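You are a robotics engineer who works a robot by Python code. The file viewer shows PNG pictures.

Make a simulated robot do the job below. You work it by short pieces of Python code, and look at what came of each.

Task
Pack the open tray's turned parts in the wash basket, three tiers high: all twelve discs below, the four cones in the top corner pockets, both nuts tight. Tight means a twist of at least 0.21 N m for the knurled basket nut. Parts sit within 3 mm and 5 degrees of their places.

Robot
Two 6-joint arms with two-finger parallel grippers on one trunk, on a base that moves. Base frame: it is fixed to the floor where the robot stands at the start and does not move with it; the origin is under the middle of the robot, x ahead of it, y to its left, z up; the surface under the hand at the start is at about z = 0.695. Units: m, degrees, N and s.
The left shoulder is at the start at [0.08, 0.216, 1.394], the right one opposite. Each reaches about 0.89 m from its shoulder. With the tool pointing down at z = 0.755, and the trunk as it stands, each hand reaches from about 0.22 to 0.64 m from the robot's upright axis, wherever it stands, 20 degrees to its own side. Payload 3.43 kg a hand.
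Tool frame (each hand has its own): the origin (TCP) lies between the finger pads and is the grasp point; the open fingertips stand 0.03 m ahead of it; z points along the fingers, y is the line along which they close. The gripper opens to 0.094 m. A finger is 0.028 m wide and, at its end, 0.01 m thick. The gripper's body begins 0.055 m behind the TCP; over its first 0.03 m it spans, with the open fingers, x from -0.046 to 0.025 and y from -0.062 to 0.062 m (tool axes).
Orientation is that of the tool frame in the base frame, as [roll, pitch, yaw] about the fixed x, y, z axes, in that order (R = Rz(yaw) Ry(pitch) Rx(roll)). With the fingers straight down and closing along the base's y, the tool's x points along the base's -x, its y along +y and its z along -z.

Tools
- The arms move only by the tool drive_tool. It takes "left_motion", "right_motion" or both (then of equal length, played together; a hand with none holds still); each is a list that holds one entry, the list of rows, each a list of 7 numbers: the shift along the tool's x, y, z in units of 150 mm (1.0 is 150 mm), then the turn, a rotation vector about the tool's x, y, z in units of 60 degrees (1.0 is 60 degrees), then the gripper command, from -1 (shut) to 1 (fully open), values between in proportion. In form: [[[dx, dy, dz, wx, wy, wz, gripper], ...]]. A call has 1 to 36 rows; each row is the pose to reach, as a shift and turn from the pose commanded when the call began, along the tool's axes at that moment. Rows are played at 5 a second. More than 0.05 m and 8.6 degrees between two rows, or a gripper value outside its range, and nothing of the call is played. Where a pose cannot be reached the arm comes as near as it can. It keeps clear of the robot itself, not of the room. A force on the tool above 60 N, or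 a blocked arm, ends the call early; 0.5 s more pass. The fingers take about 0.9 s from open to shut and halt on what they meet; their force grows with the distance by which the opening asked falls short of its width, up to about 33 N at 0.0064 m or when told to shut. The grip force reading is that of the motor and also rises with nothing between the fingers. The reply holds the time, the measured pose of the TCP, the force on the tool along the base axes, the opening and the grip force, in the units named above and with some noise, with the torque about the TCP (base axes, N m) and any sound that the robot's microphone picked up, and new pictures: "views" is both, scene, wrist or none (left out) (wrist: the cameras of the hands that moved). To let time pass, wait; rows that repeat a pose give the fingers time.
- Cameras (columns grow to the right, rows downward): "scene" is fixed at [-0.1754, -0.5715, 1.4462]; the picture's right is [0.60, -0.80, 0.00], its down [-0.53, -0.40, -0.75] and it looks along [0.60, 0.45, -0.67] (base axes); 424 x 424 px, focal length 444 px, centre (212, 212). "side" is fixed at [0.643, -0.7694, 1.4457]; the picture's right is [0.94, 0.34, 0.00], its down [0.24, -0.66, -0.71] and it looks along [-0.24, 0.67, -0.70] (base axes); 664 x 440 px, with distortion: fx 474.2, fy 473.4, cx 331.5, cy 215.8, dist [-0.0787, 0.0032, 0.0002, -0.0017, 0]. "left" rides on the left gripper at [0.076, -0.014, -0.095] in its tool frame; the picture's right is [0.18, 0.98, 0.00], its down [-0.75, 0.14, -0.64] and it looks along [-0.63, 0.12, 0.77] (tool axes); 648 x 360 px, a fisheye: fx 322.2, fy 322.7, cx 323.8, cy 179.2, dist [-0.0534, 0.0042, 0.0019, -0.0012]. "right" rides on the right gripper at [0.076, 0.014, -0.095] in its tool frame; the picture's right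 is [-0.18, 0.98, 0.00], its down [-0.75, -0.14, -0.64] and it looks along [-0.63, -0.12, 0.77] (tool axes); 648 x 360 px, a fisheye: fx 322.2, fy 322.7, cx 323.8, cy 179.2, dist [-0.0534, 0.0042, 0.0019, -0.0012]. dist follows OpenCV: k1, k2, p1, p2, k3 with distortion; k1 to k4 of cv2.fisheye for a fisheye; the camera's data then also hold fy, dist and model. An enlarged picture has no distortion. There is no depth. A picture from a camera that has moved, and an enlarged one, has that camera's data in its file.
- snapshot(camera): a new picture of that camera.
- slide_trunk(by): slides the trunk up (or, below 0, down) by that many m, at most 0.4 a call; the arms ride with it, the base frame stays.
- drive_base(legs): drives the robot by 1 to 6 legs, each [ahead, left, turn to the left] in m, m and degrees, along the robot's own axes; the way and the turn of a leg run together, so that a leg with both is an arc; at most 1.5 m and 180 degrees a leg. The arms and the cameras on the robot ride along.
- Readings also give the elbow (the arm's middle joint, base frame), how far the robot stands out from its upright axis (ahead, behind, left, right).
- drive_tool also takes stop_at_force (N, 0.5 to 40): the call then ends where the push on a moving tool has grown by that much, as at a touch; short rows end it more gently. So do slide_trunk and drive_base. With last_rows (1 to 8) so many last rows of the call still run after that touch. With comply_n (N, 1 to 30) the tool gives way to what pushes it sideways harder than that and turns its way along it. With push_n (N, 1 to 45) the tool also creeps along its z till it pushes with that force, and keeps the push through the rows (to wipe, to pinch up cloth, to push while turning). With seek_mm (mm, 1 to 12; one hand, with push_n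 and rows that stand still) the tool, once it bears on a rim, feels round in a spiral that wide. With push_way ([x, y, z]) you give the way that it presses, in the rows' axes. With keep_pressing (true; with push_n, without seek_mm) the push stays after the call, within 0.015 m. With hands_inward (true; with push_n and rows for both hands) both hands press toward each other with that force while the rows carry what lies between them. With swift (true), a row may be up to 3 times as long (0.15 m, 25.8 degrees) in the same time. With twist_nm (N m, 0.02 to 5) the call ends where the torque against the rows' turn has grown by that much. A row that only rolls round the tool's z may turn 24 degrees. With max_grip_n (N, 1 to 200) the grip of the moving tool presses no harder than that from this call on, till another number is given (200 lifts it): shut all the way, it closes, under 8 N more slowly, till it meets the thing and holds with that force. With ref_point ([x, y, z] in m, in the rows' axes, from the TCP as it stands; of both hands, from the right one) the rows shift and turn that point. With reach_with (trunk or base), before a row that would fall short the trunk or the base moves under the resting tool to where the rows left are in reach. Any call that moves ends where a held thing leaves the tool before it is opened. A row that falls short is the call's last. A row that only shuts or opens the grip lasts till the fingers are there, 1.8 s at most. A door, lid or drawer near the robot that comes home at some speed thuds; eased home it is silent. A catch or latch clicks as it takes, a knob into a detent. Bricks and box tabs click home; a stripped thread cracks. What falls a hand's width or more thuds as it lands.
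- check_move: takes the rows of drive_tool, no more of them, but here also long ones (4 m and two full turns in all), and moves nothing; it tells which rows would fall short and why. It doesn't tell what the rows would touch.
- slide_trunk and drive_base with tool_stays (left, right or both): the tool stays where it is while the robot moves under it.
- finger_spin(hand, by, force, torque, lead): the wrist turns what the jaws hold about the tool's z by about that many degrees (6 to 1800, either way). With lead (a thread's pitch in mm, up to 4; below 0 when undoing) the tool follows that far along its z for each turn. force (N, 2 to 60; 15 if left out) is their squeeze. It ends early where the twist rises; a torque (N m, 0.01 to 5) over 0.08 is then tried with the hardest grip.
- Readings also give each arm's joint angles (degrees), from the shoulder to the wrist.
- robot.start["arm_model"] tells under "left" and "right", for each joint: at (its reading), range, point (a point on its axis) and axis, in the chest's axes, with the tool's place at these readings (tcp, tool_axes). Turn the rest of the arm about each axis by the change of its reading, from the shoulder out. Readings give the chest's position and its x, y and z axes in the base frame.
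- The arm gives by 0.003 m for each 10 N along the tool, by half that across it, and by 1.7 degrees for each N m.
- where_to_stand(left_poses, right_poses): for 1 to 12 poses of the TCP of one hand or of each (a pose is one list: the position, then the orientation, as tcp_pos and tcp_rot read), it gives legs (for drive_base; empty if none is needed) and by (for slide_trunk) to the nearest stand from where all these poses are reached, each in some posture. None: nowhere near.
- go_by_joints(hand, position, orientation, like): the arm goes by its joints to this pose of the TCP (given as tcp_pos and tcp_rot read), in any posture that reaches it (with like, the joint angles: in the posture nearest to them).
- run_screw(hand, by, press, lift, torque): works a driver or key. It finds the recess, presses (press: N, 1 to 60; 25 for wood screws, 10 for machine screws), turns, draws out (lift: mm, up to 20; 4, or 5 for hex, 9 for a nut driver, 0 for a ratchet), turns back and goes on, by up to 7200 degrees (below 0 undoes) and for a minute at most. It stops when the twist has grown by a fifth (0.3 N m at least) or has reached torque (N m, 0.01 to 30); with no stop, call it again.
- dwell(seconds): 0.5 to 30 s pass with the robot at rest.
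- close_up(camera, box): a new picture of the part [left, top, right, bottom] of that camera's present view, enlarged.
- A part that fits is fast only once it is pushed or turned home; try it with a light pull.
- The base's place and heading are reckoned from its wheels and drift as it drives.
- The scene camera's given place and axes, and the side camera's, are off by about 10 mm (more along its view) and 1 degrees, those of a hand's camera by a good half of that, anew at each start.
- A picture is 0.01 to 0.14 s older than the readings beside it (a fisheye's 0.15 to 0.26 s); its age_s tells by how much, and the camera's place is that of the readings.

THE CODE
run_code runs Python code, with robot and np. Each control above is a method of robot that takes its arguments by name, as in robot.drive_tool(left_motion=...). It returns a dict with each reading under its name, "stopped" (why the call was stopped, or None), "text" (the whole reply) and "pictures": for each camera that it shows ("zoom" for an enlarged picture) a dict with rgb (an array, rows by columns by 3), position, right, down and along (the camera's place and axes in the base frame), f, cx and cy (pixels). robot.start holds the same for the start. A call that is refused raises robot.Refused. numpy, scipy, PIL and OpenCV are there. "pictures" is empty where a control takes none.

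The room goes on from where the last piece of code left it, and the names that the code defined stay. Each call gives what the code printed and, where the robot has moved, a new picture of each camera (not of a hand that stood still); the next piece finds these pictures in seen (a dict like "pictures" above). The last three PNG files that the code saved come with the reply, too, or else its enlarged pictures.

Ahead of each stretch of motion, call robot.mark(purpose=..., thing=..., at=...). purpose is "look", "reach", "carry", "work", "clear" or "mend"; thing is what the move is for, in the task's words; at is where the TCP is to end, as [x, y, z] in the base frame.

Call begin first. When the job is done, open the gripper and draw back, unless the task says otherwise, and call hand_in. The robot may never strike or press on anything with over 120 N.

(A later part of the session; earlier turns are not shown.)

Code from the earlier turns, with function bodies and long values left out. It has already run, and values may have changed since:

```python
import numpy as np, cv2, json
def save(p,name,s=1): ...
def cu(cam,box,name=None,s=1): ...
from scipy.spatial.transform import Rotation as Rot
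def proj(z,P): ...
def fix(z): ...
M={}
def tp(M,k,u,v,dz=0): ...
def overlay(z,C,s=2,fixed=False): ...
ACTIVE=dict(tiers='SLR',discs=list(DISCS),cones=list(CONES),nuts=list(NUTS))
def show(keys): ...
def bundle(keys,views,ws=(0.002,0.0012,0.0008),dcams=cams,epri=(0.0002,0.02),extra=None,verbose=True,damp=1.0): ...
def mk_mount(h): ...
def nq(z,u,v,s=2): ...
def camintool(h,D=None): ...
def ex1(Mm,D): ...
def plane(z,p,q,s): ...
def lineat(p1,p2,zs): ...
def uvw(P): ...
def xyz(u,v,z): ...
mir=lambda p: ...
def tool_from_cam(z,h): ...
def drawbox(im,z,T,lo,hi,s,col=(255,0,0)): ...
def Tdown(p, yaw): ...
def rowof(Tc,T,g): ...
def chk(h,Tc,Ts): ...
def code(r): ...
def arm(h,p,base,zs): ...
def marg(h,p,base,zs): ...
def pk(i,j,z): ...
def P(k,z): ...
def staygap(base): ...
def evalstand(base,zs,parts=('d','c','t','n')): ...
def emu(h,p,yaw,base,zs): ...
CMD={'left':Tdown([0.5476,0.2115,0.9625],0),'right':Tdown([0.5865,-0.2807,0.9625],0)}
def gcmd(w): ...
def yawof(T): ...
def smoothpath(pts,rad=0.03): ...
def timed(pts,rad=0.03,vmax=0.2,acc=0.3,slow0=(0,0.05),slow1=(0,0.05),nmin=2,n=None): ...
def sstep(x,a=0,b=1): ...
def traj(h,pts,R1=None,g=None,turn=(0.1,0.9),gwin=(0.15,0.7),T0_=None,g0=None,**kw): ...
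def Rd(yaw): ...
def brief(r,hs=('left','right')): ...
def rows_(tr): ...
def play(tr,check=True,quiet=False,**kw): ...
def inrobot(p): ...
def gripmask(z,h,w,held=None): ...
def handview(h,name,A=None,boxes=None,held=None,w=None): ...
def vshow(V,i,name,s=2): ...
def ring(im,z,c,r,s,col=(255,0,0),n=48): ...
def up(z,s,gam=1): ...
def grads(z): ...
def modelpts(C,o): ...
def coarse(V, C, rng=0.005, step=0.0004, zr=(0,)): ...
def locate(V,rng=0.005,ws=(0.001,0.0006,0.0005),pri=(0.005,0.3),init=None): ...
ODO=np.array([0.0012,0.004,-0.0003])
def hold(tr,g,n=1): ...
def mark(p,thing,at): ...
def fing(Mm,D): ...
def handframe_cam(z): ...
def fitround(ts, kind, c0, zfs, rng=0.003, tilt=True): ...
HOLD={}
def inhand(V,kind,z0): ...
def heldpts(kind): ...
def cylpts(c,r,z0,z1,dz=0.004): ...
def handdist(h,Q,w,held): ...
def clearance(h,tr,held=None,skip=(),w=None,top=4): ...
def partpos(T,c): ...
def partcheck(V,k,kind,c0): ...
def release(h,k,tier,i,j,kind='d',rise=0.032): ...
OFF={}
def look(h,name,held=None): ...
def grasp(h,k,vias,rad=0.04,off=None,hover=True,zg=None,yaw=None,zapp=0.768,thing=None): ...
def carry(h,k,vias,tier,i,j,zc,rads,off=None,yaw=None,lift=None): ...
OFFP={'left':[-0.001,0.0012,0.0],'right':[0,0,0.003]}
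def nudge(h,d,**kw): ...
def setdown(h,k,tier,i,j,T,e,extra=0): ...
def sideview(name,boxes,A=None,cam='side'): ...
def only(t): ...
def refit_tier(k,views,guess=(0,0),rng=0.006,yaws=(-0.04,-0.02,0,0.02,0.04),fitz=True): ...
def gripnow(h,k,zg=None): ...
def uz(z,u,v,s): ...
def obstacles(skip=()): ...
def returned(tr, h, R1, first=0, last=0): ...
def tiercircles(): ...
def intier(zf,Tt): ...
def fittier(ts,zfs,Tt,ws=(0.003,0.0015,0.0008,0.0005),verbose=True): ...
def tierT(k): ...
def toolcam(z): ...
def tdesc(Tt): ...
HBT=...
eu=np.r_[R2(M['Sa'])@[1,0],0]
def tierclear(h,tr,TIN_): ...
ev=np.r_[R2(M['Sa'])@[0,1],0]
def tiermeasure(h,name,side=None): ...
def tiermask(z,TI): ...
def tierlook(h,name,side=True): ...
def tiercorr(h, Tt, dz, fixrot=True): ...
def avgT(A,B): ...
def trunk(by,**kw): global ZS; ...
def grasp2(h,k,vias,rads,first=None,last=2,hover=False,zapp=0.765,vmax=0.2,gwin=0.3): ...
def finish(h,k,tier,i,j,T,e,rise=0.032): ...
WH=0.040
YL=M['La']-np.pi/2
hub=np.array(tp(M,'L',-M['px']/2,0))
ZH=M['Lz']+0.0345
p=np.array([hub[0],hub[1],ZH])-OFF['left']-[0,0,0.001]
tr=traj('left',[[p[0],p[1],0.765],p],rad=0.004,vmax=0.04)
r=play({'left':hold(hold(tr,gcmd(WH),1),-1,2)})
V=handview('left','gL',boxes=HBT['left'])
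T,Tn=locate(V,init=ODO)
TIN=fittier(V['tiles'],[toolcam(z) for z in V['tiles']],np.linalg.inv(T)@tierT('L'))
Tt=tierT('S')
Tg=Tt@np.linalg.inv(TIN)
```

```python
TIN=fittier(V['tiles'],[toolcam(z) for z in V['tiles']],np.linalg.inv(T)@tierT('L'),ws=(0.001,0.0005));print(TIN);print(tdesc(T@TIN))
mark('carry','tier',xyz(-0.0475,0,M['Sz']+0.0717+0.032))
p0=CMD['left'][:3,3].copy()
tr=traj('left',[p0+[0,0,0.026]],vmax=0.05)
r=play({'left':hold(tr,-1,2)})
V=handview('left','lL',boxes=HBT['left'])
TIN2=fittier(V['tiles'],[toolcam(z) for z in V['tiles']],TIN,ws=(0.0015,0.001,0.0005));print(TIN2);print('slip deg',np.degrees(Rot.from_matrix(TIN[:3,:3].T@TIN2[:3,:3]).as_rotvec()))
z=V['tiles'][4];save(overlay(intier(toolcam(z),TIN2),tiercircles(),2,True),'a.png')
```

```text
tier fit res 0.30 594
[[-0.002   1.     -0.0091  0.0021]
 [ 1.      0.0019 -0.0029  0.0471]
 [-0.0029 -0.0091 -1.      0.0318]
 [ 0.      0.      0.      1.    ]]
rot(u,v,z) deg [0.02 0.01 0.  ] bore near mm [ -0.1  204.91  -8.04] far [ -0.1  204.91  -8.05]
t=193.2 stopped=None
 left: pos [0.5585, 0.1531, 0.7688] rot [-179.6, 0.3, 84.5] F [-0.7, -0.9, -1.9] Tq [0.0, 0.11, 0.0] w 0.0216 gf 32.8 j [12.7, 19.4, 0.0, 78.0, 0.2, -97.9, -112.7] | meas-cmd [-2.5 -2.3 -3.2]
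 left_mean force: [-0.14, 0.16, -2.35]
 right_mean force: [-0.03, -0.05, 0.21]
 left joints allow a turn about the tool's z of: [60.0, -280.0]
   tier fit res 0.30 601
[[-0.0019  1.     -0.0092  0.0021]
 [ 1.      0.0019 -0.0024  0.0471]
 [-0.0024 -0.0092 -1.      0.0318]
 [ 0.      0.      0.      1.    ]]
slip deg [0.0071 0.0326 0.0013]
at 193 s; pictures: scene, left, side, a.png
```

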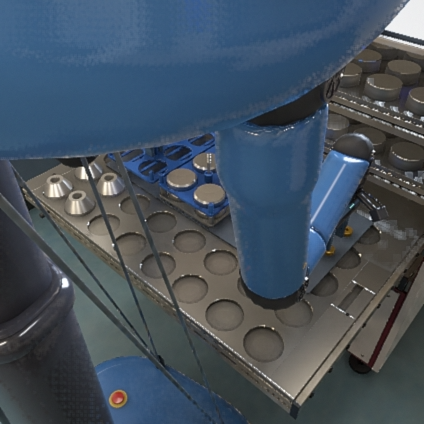

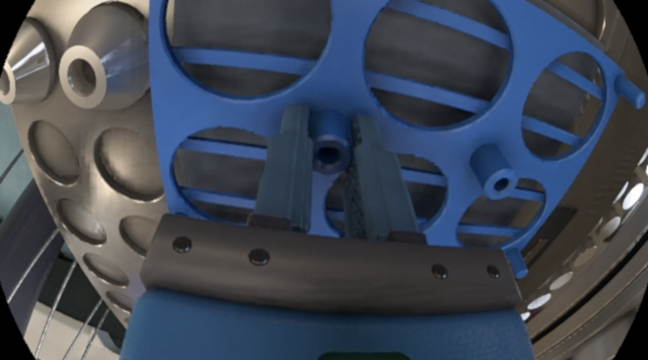

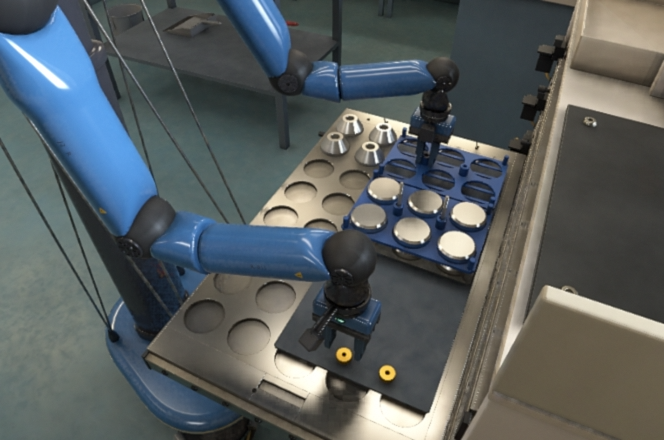

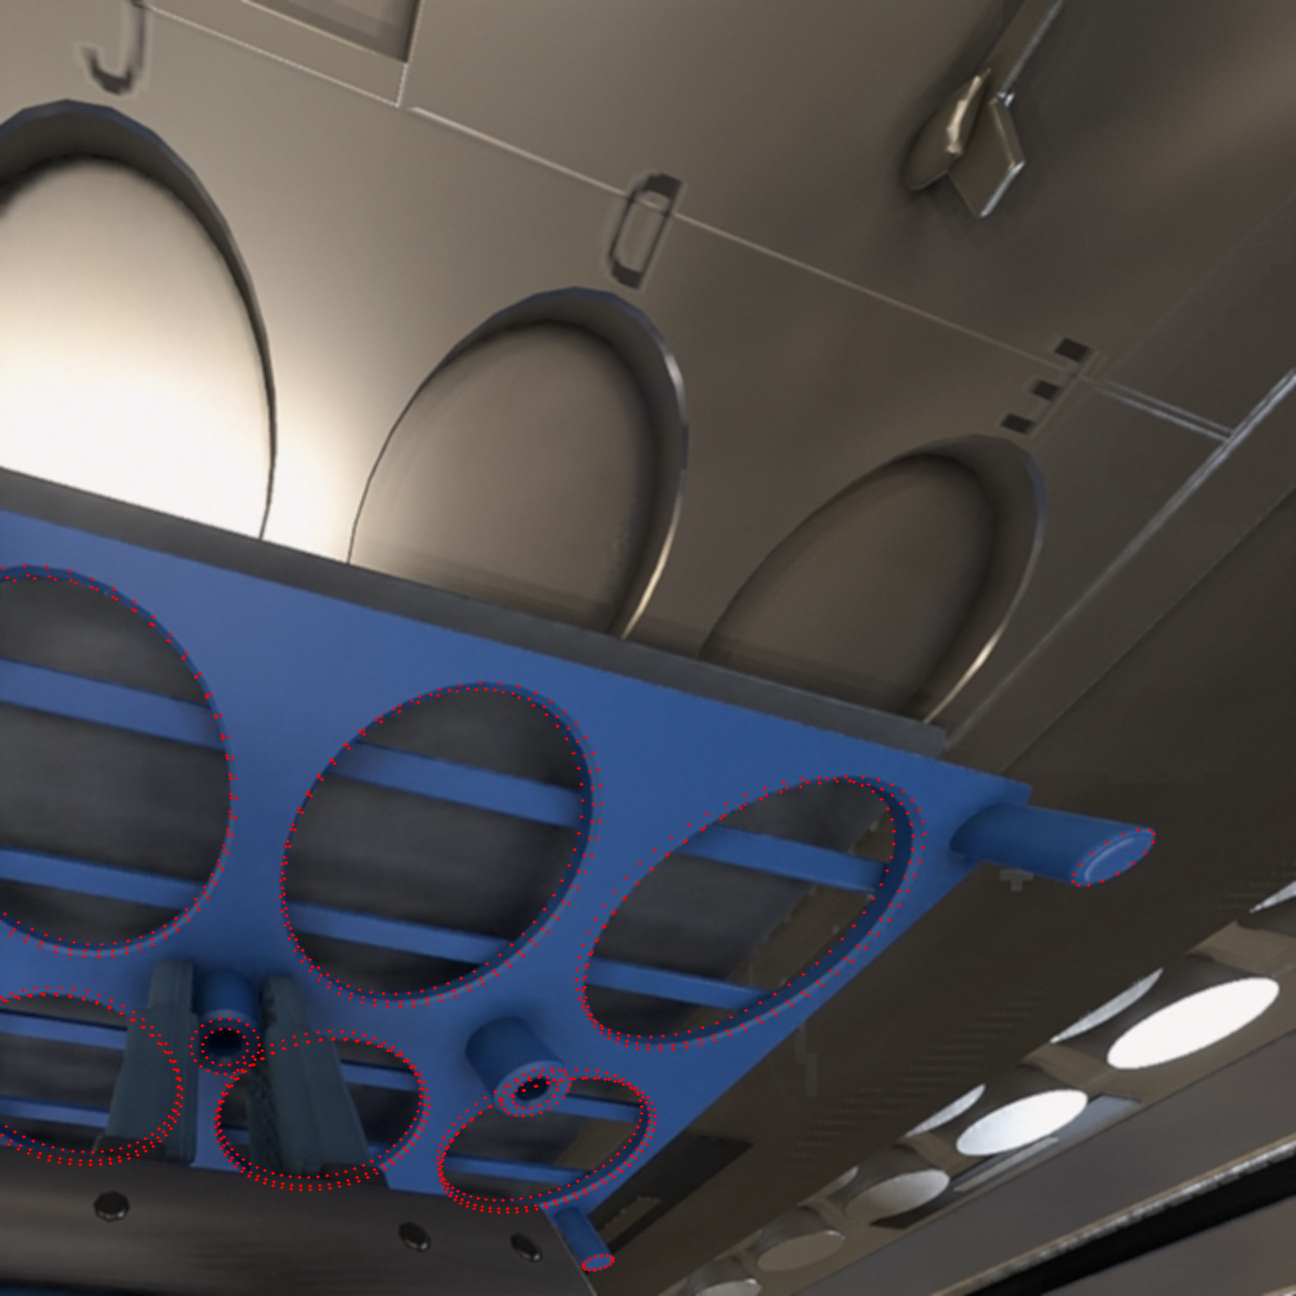

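```python
TIN=TIN2
mark('carry','tier',xyz(-0.0475,0,M['Sz']+0.0717+0.032))
trunk(0.035)
r=robot.check_move(**rows_({'left':[(CMD['left'],-1)]}))
ZS=1.3007+0.035
for h in CMD: print(h,CMD[h][:3,3])
Tt=tierT('S');Tt[2,3]=M['Sz']+0.121+0.0185;Tg=Tt@np.linalg.inv(TIN);print(Tg)
pg=Tg[:3,3]-[-0.0012,0.0015,-0.0015]
tr=traj('left',[pg+0.195*ev+[0,0,0.003],pg+0.02*ev+[0,0,0.003],pg],None,rad=[0.06,0.02],vmax=0.12,acc=0.2)
assert tierclear('left',tr,TIN)>0.003 and clearance('left',tr,w=0.022)>0.004
r=play({'left':hold(tr,-1,4)})
V,T,TI,Ts_=tierlook('left','aL')
vshow(V,1,'a.png');vshow(V,2,'b.png')
```

```text
trunk 0.03249999999999997 1.3336
t=194.2 stopped=None
 left: pos [0.5584, 0.1519, 0.8038] rot [-179.6, 0.3, 84.5] F [0.2, 0.1, -2.4] Tq [0.0, 0.13, -0.01] w 0.0216 gf 33.1 j [12.7, 19.3, 0.0, 78.4, 0.2, -98.3, -112.7] | meas-cmd [-2.6 -3.5 -0.7]
 right: pos [0.534, -0.3918, 0.8043] rot [-180.0, -0.2, -96.0] F [-0.7, 0.4, -0.6] Tq [0.0, -0.01, 0.01] w 0.0438 gf 0.1 j [0.7, 6.1, 0.0, 96.5, -0.2, -102.4, -80.4] | meas-cmd [ 2.6 -4.5  6.8]
left [0.561  0.1554 0.8045]
right [ 0.5314 -0.3873  0.7975]
[[ 0.0992  0.9951 -0.0033  0.5386]
 [ 0.995  -0.0992 -0.0089 -0.0485]
 [-0.0092 -0.0024 -1.      0.8839]
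 [ 0.      0.      0.      1.    ]]
tier clear: rod-1 6.6@14, rod1 6.8@14, Rpost11 17.7@1, Rpost-11 18.3@1
rows 15 clear: rod-1 22.6@14, rod1 71.2@14, Rhub-1 82.1@14, d08 91.5@14
t=198.1 stopped=None
 left: pos [0.5349, -0.0529, 0.8856] rot [-179.6, 0.3, 84.5] F [-0.3, -0.4, -2.2] Tq [0.05, 0.09, -0.03] w 0.0216 gf 33.0 j [-13.2, 15.4, 0.0, 99.0, 0.5, -114.8, -86.6] | meas-cmd [-4.9 -2.9  0.2]
 left_mean force: [-0.28, -0.17, -1.97]
 right_mean force: [-0.09, -0.17, 0.24]
 left joints allow a turn about the tool's z of: [80.0, -250.0]
   tier fit res 0.30 751
aL peak 2.06 res 0.19 190 true [ 0.5364 -0.0504  0.8856] d mm [ 0.32  0.68 -0.8 ] rot deg [-0.01 -0.02 -0.17]
hand: rot(u,v,z) deg [0.03 0.35 0.03] bore near mm [ -2.24  -1.98 133.24] far [ -2.24  -1.93 132.65] | true-cmd [-3.4 -0.3  0.2]
   tier fit res 0.29 834
side: rot(u,v,z) deg [-0.04  0.36  0.04] bore near mm [ -2.37  -1.88 133.36] far [ -2.37  -1.81 132.76]
at 198 s; pictures: scene, right, left, side, a.png, b.png
```

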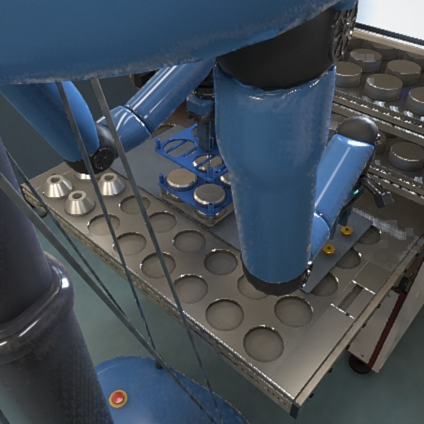

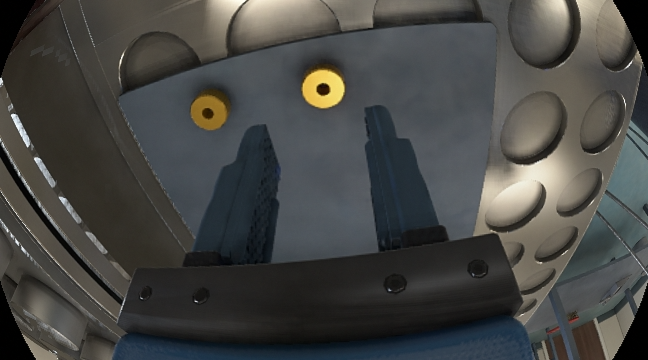

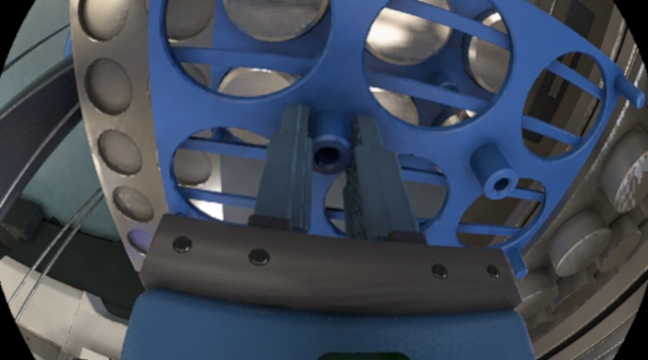

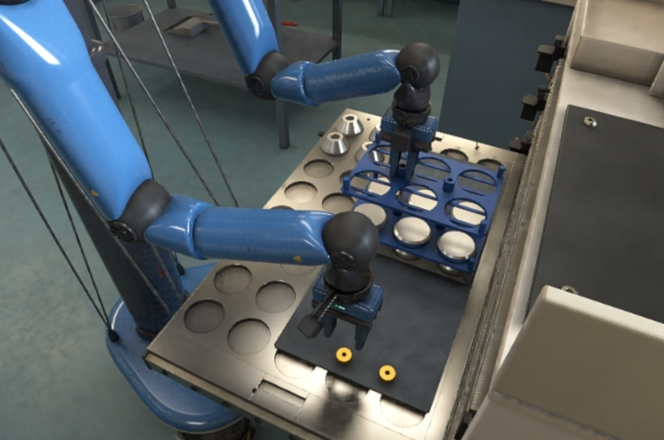

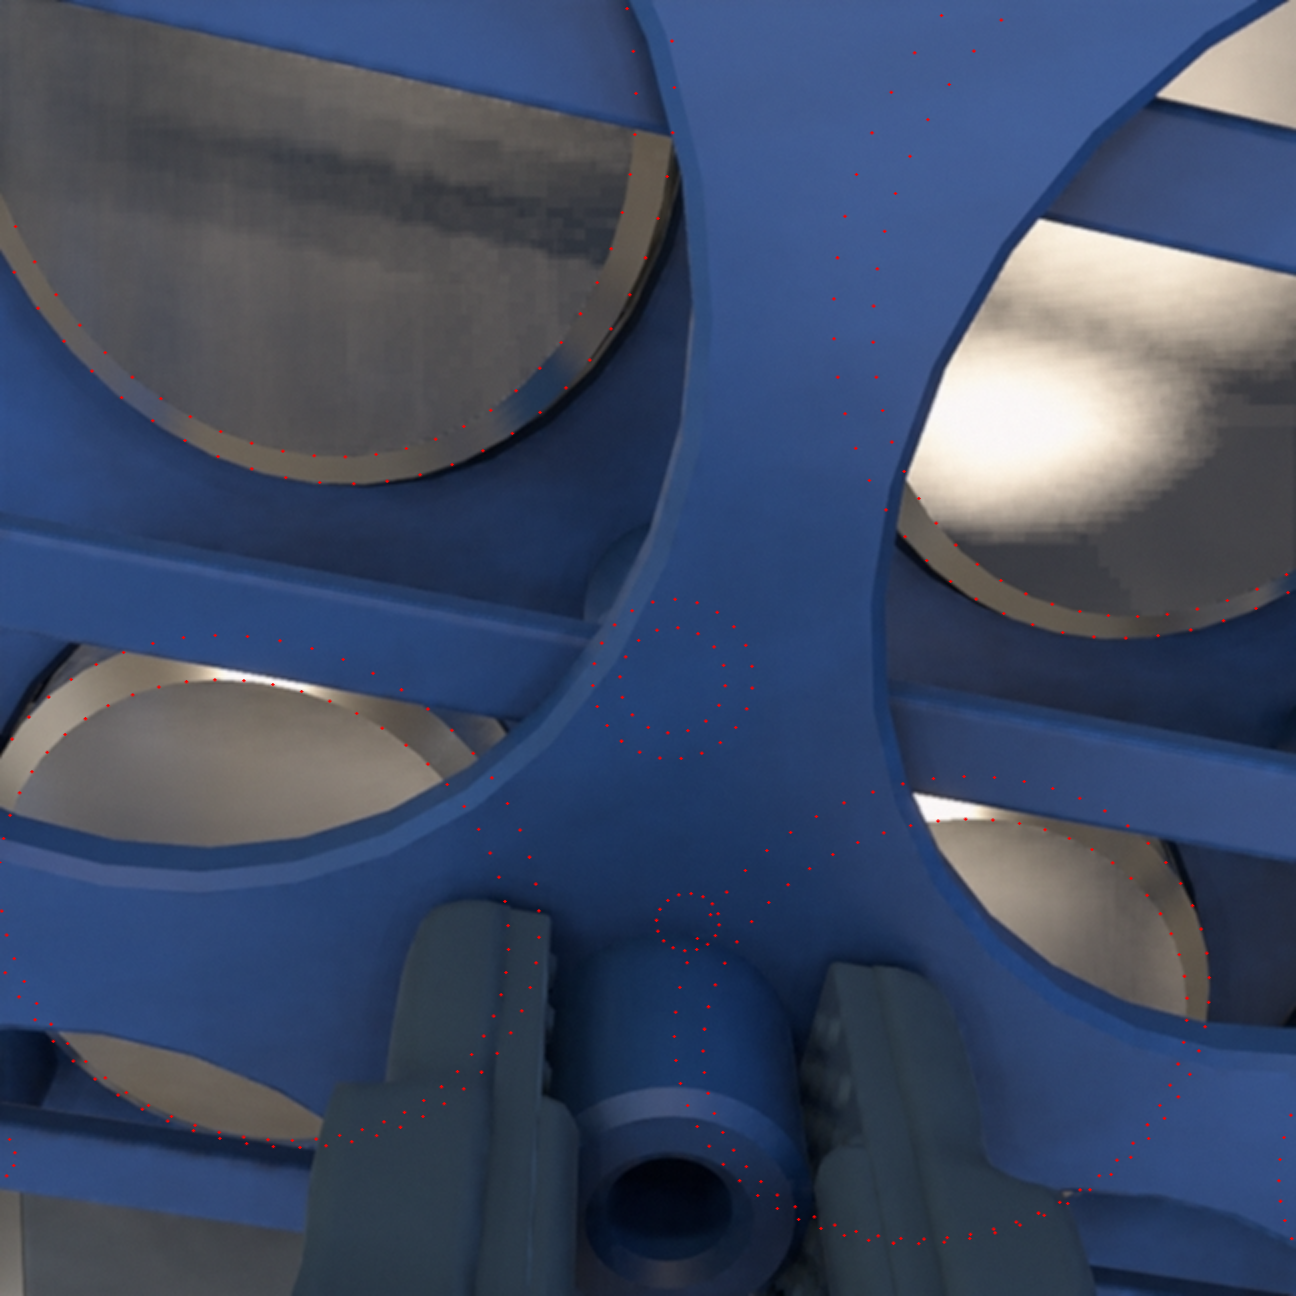

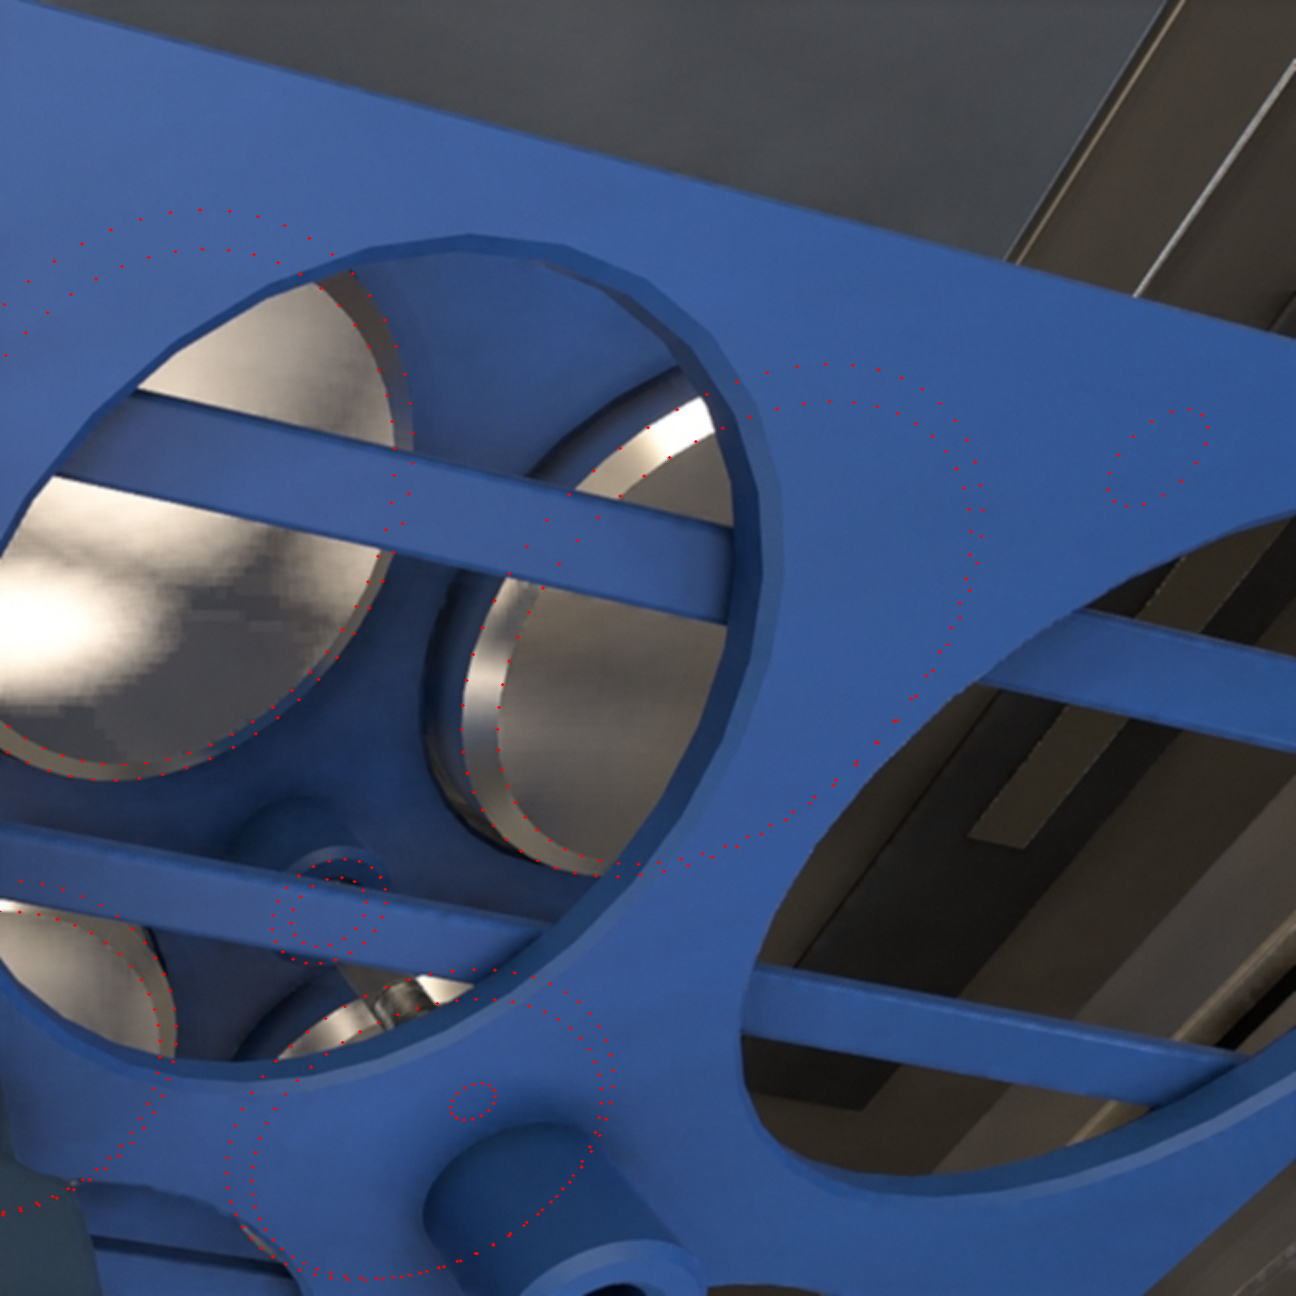

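```python
Tt=avgT(T@TI,Ts_);Tn_=tiercorr('left',Tt,-0.004);d=Tn_[:3,3]-CMD['left'][:3,3];print(d*1000)
Tn_[:2,3]=CMD['left'][:2,3]+0.6*d[:2]
tr=traj('left',[Tn_[:3,3]],Tn_[:3,:3],vmax=0.012,nmin=3)
r=play({'left':hold(tr,-1,3)})
V,T,TI,Ts_=tierlook('left','bL')
```

```text
[ 2.2431  1.7053 -4.2717]
t=199.4 stopped=None
 left: pos [0.5399, -0.0514, 0.8828] rot [180.0, 0.4, 84.5] F [-0.4, -0.2, -2.0] Tq [0.0, 0.08, -0.02] w 0.0216 gf 33.0 j [-12.9, 15.3, 0.0, 98.4, 0.5, -113.7, -86.9] | meas-cmd [-1.3 -2.4  1.7]
 left_mean force: [0.44, 0.07, -1.98]
 right_mean force: [0.0, -0.15, 0.06]
 left joints allow a turn about the tool's z of: [80.0, -260.0]
   tier fit res 0.30 752
bL peak 2.31 res 0.22 243 true [ 0.5392 -0.0483  0.8823] d mm [ 1.38  1.86 -1.11] rot deg [ 0.12 -0.01 -0.14]
hand: rot(u,v,z) deg [ 0.01 -0.15  0.03] bore near mm [  0.61   0.29 129.94] far [  0.61   0.34 130.18] | true-cmd [-2.   0.7  1.2]
   tier fit res 0.29 841
side: rot(u,v,z) deg [-0.1  -0.13  0.05] bore near mm [  0.49   0.15 130.23] far [  0.49   0.24 130.45]
at 199 s; pictures: scene, left, side, 1019_zoom.png, 1020_zoom.png, 1021_zoom.png
```

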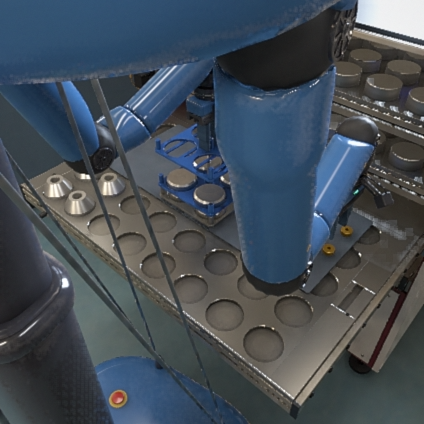

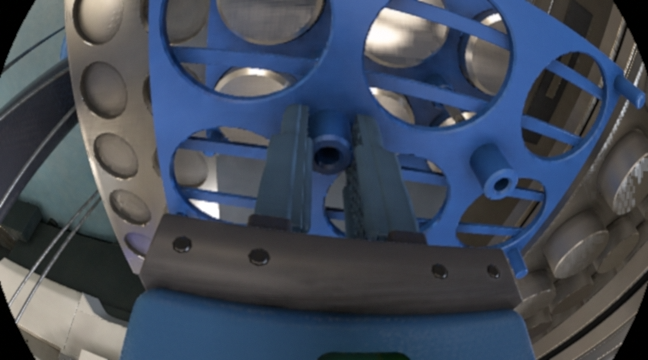

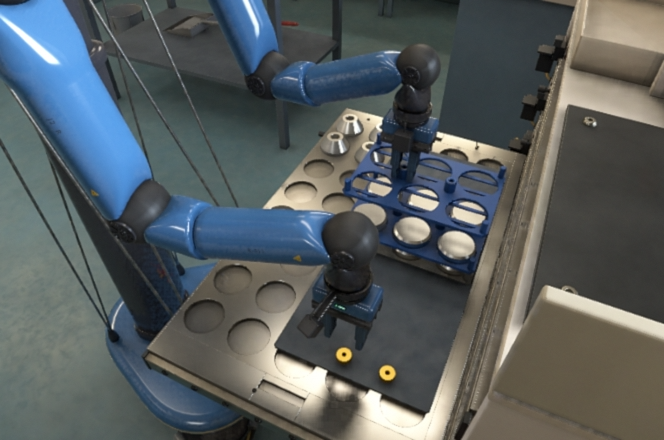

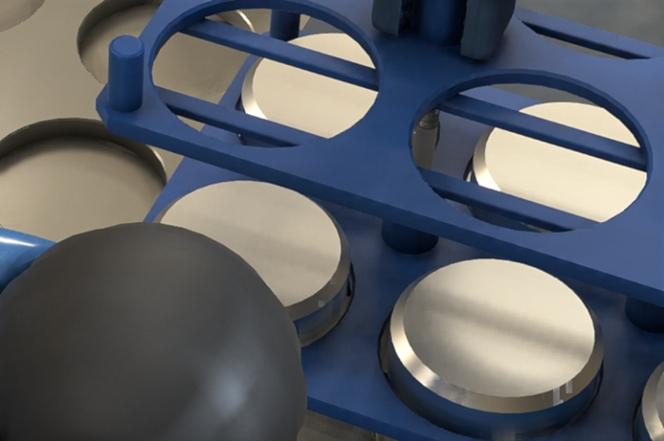

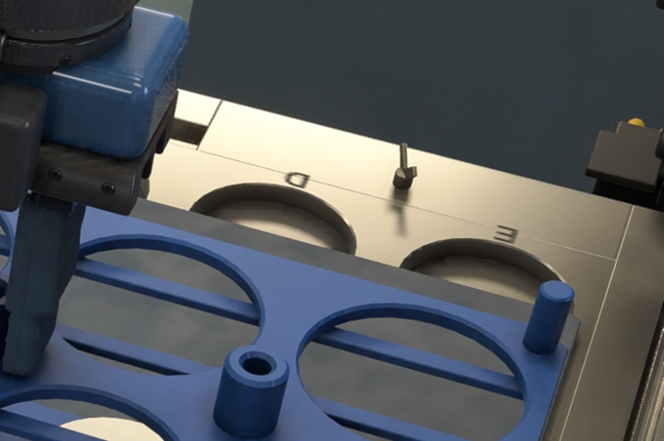

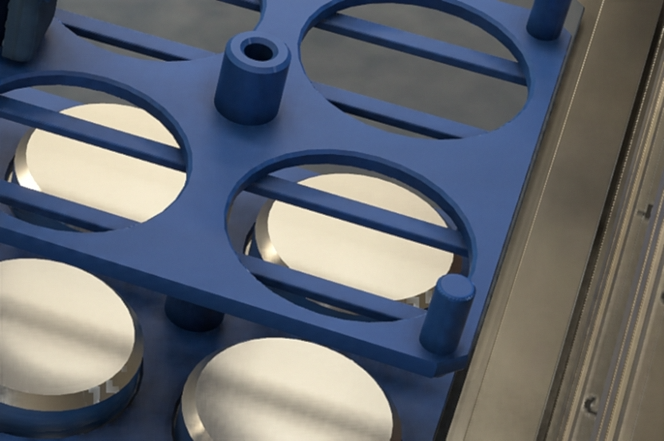

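```python
p0=CMD['left'][:3,3].copy();p1=p0-0.0004*eu-0.0003*ev
tr=traj('left',[p1+[0,0,-0.004],p1+[0,0,-0.0685]],rad=0.003,vmax=0.025,slow0=(0.014,0.014),slow1=(0.010,0.012))
r=play({'left':hold(tr,-1,2)},stop_at_force=6)
V,T,TI,Ts_=tierlook('left','cL')
save(V['tiles'][3],'a.png')
```

```text
t=203.8 stopped=None
 left: pos [0.5386, -0.0522, 0.8168] rot [180.0, 0.4, 84.5] F [0.6, 0.0, 2.5] Tq [0.13, 0.18, 0.01] w 0.0216 gf 33.2 j [-12.9, 13.3, 0.0, 89.1, 0.4, -102.3, -87.0] | meas-cmd [-2.2 -2.9  4.2]
 left_mean force: [-0.18, 0.13, 2.01]
 right_mean force: [0.32, 0.2, -0.18]
 left joints allow a turn about the tool's z of: [80.0, -260.0]
   tier fit res 0.31 754
cL peak 2.77 res 0.22 108 true [ 0.5391 -0.0482  0.816 ] d mm [ 0.35  1.55 -0.51] rot deg [ 0.08  0.07 -0.08]
hand: rot(u,v,z) deg [-0.    0.04  0.07] bore near mm [ 0.48  0.38 63.6 ] far [ 0.48  0.5  63.53] | true-cmd [-1.6  1.   3.3]
   tier fit res 0.26 764
side: rot(u,v,z) deg [0.01 0.01 0.04] bore near mm [ 0.34  0.25 63.82] far [ 0.34  0.32 63.81]
at 204 s; pictures: scene, left, side, a.png
```

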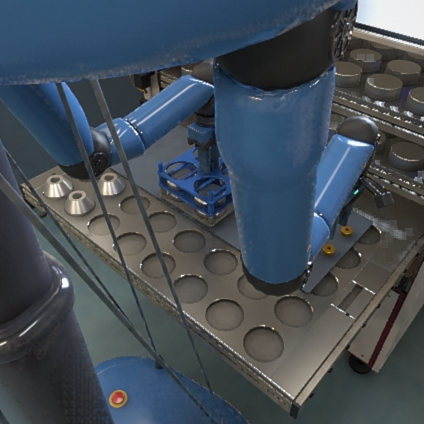

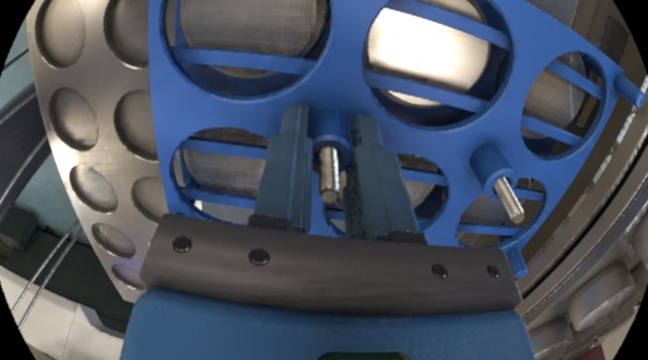

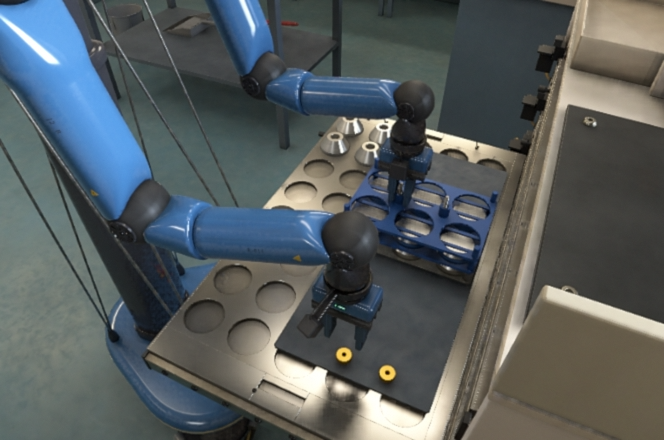

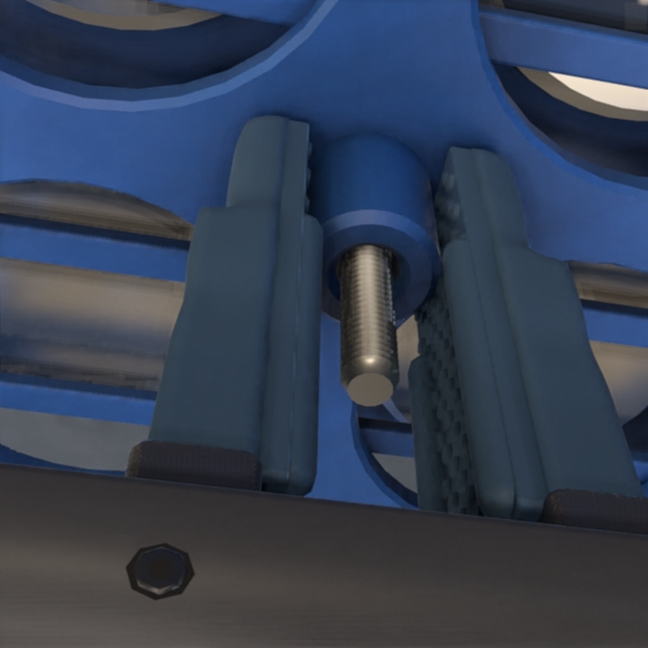

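```python
CMD_before=CMD['left'].copy()
p1=CMD['left'][:3,3]+[0,0,0.036];mark('clear','tier',p1)
g=gcmd(0.045);tr=[(CMD['left'].copy(),g)]+traj('left',[p1],Rd(YL),g0=g,vmax=0.07)
r=play({'left':hold(tr,g,2)})
M.update(Lx=M['Sx']+0.0004,Ly=M['Sy']+0.0003,Lz=M['Sz']+0.0717,La=M['Sa'])
cx,cy=proj(fix(dict(robot.snapshot(camera='side')['pictures']['side'],cam='side')),tierT('L')[:3,3])[0][0]
Vs=sideview('sL2',[[cx-100+a,cy-65+b,cx+15+a,cy+12+b] for a in(0,80) for b in(0,55)])
Ts_=fittier(Vs['tiles'],[fix(z) for z in Vs['tiles']],tierT('L'),ws=(0.001,0.0006));print('side:',tdesc(Ts_))
V=handview('left','fL',boxes=HBT['left']+[[0,0,180,230]])
T0=CMD['left'].copy();T0[:3,3]+=[-0.0016,0.001,0]
TI=fittier(V['tiles'],[toolcam(z) for z in V['tiles']],np.linalg.inv(T0)@Ts_,ws=(0.002,0.001,0.0005))
V2_=dict(V,tiles=[dict(z,mask=z['mask']&tiermask(z,TI)) for z in V['tiles']]);T,Tn=locate(V2_,init=ODO);print('hand:',tdesc(T@TI),(T[:3,3]-CMD['left'][:3,3])*1000)
q1=cu('side',[325,165,505,285]);q1['cam']='side';save(up(q1,2,0.8),'a.png')
```

```text
t=206.2 stopped=None
 left: pos [0.537, -0.0508, 0.8497] rot [180.0, 0.4, 84.5] F [-0.2, -0.6, -0.5] Tq [-0.02, 0.02, 0.0] w 0.0454 gf 0.0 j [-12.8, 13.9, 0.0, 94.3, 0.4, -108.2, -87.1] | meas-cmd [-3.8 -1.5  1.1]
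 left_mean force: [-0.06, 0.03, -0.25]
 right_mean force: [-0.37, 0.52, 0.12]
 left joints allow a turn about the tool's z of: [80.0, -260.0]
   tier fit res 0.25 796
side: rot(u,v,z) deg [0.02 0.   0.03] bore near mm [ 0.48  0.32 63.74] far [ 0.48  0.37 63.74]
   tier fit res 0.30 961
fL peak 2.95 res 0.21 130 true [ 0.538  -0.0472  0.8491] d mm [ 1.    2.19 -0.98] rot deg [-0.    0.02 -0.19]
hand: rot(u,v,z) deg [-0.    0.03  0.08] bore near mm [ 0.63  0.38 63.63] far [ 0.63  0.5  63.58] [-2.7765  2.0984  0.4783]
at 206 s; pictures: scene, left, side, a.png
```

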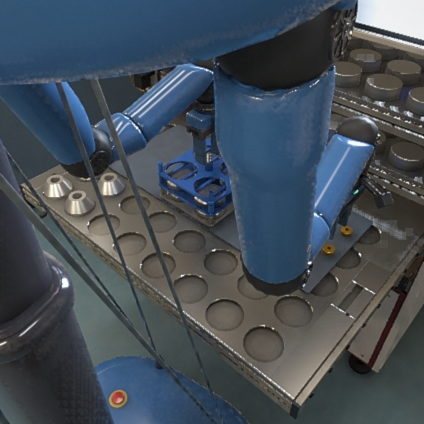

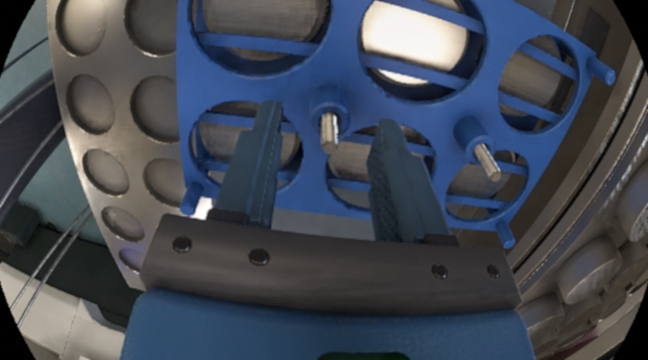

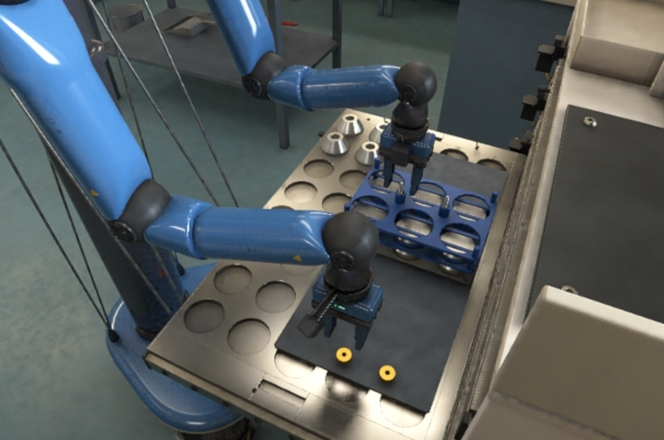

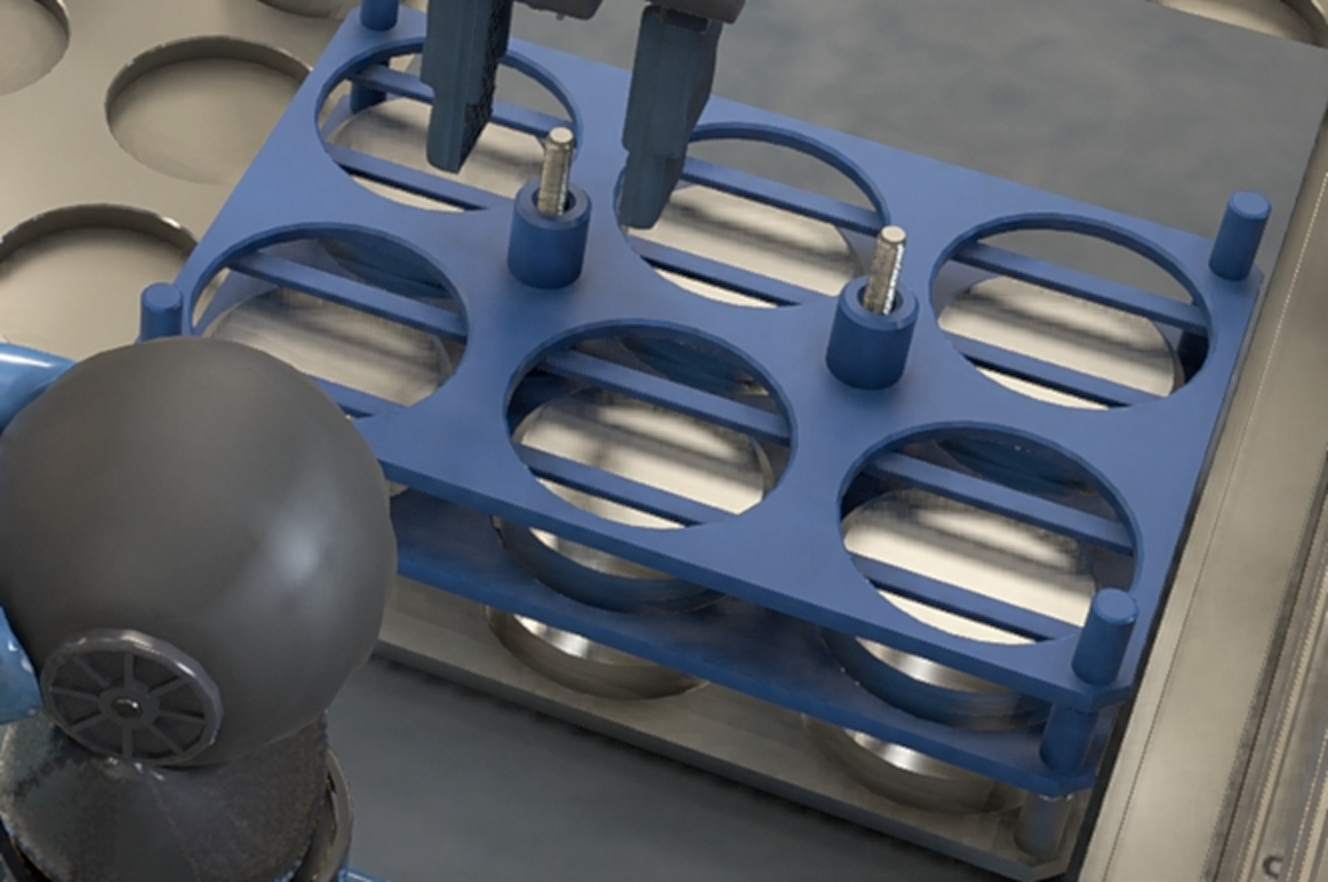

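```python
Tt=avgT(T@TI,Ts_);M.update(Lx=Tt[0,3],Ly=Tt[1,3],Lz=Tt[2,3],La=np.arctan2(Tt[1,0],Tt[0,0]));print([M[k] for k in('Lx','Ly','Lz','La')])
MID=list(ACTIVE['discs']);ACTIVE['discs']=[];ACTIVE['tiers']=['L']
for k in ACTIVE['cones']: print(k,uvw(P(k,0)))
OFFP['left']=[-0.0018,0.0017,0.0005]
V,T=grasp2('left','c12',[xyz(-0.0475,0.11,0.85)],[0.06],first=2,last=3,hover=True,zapp=0.79,vmax=0.12,gwin=0.1)
vshow(V,1,'a.png')
```

```text
[np.float64(0.5862418384124488), np.float64(-0.051043260278132635), np.float64(0.7841337865053615), np.float64(-0.10039238940945412)]
c01 [-0.2981  0.3166  0.    ]
c02 [-0.2979  0.2188  0.    ]
c11 [-0.1979  0.3165  0.    ]
c12 [-0.1983  0.2186  0.    ]
Traceback (most recent call last):
  File "code80", line 5, in <module>
    V,T=grasp2('left','c12',[xyz(-0.0475,0.11,0.85)],[0.06],first=2,last=3,hover=True,zapp=0.79,vmax=0.12,gwin=0.1)
        ~~~~~~^^^^^^^^^^^^^^^^^^^^^^^^^^^^^^^^^^^^^^^^^^^^^^^^^^^^^^^^^^^^^^^^^^^^^^^^^^^^^^^^^^^^^^^^^^^^^^^^^^^^^
  File "code55", line 9, in grasp2
    if first: tr=returned(tr,h,Rd(YAW),first,last)
                 ~~~~~~~~^^^^^^^^^^^^^^^^^^^^^^^^^
  File "code46", line 10, in returned
    a=np.degrees(Rot.from_matrix(CMD[h][:3,:3].T@R1).magnitude())/w.sum();assert a<8.5,a
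                                                                                 ^^^^^
AssertionError: 8.653667380098087
at 206 s; pictures: none, as the robot has not moved
```

```python
V,T=grasp2('left','c12',[xyz(-0.0475,0.11,0.85)],[0.06],first=2,last=2,hover=True,zapp=0.79,vmax=0.12,gwin=0.1)
vshow(V,1,'a.png')
```

```text
rows 17 clear: Lpost-11 8.3@7, c12 8.8@16, c11 12.6@16, Lhub-1 13.7@0
hc12 peak 3.09 res 0.28 201 true [0.4098 0.1859 0.7446] d mm [ 1.85  3.48 -0.86] rot deg [-0.12 -0.14 -0.19]
   true-cmd [-2.5  1.4  0.1] zaxis [-0.0003 -0.0071 -1.    ]
at 210 s; pictures: scene, left, side, a.png
```

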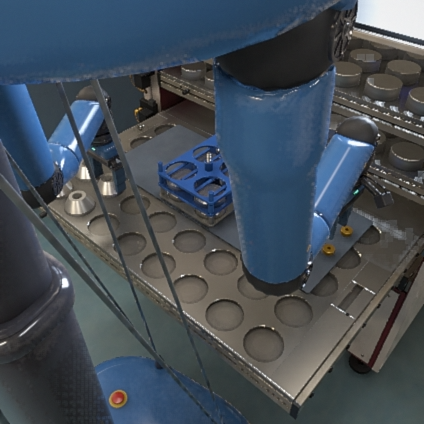

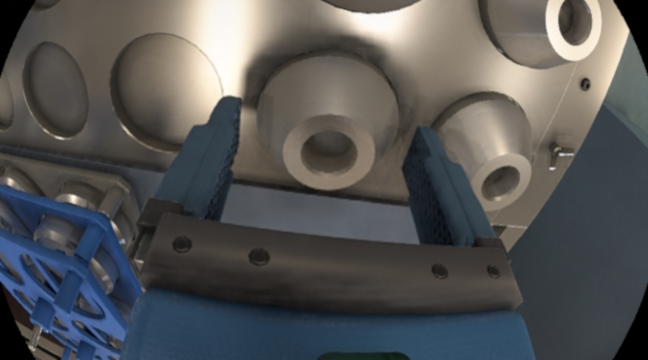

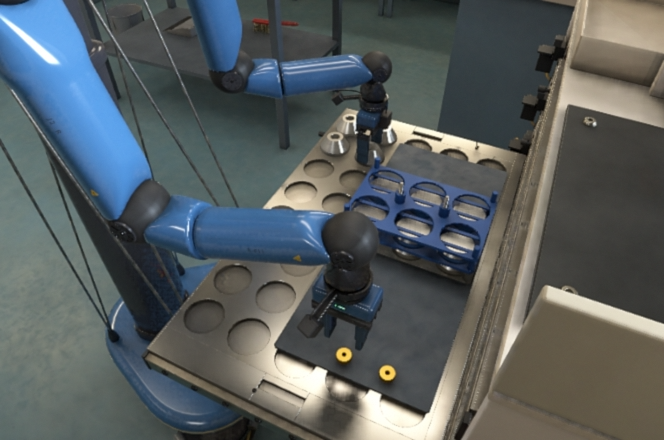

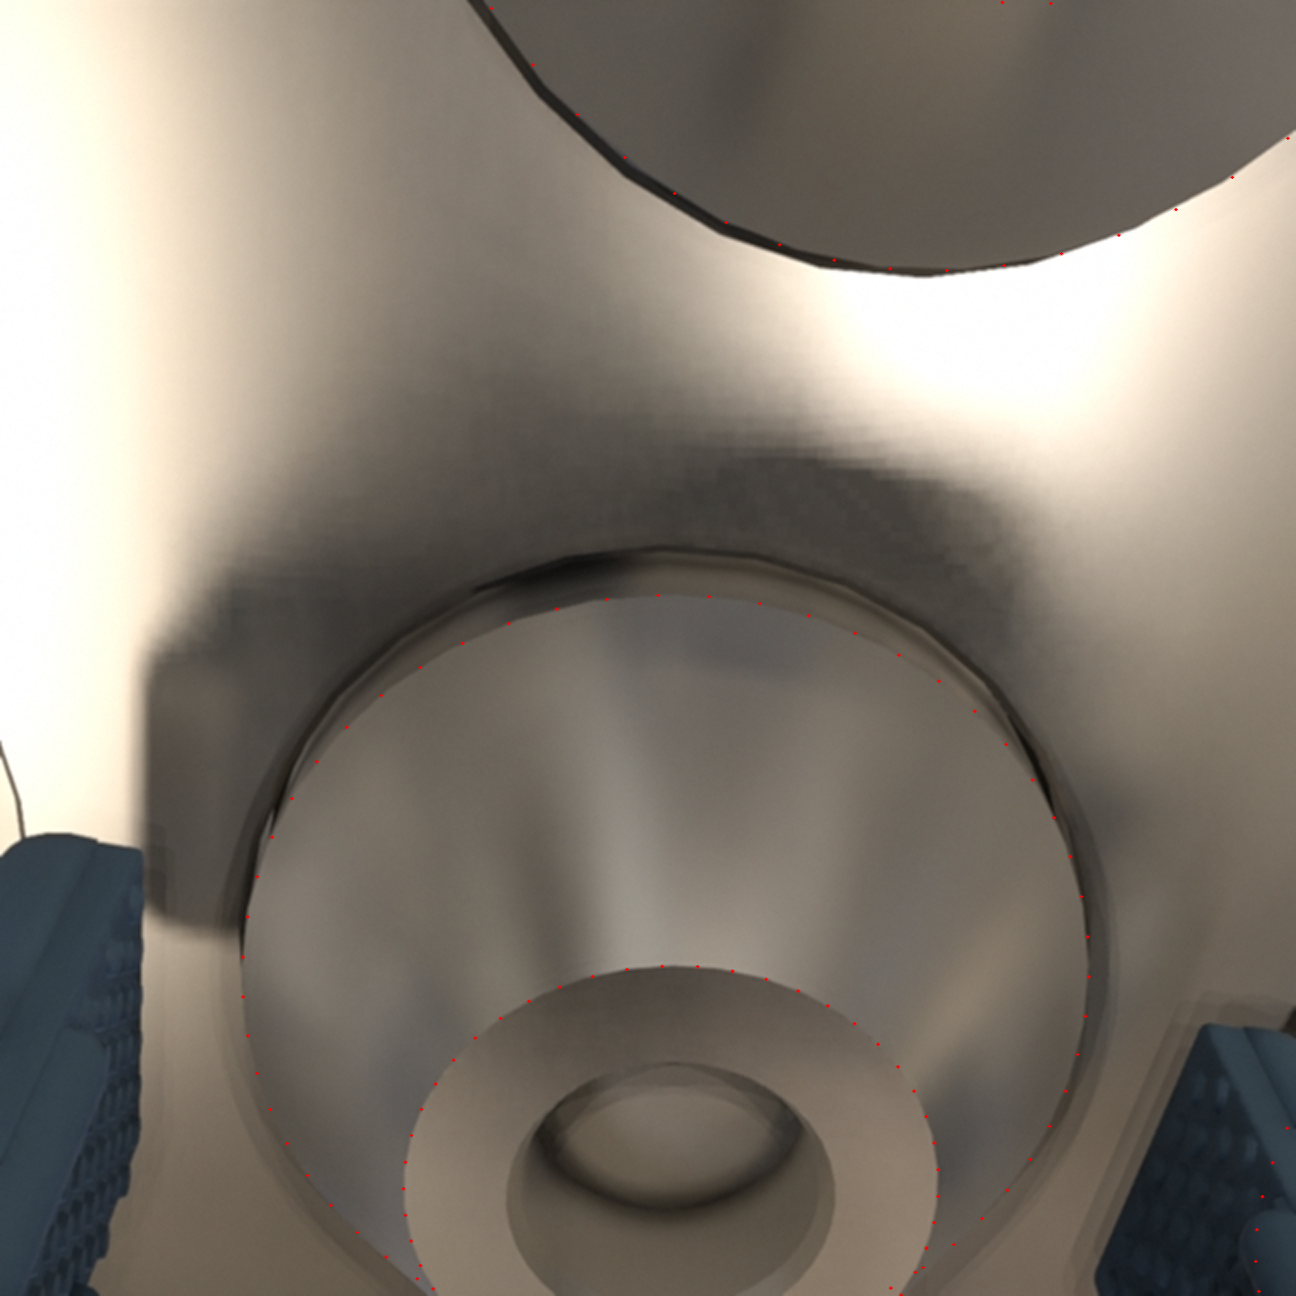

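```python
OFF['left']=np.array([-0.002,0.0015,0.0007])
V,T=gripnow('left','c12')
print('overlap mm',(HOLD['left'][2]-M['cch']+M['zf'])*1000)
```

```text
rows 3 clear: c12 3.7@2, c11 7.7@1, c01 57.8@2, c02 58.0@2
   grip w 0.0747 F [-0.02, 0.08, 0.19] [0.01, 0.03, 0.02]
gc12 peak 3.47 res 0.14 56 true [0.41   0.1858 0.7261] d mm [ 1.12  2.82 -1.59] rot deg [-0.15  0.03 -0.1 ]
   true-cmd [-2.4  1.1 -0. ] zaxis [-0.0037 -0.0081 -1.    ]
in hand mm [ 0.61 -0.46  5.21] tilt [ 0.25 -0.03] res 0.16 76
overlap mm 6.971726222486905
at 213 s; pictures: scene, left, side, 1064_zoom.png, 1065_zoom.png, 1066_zoom.png
```

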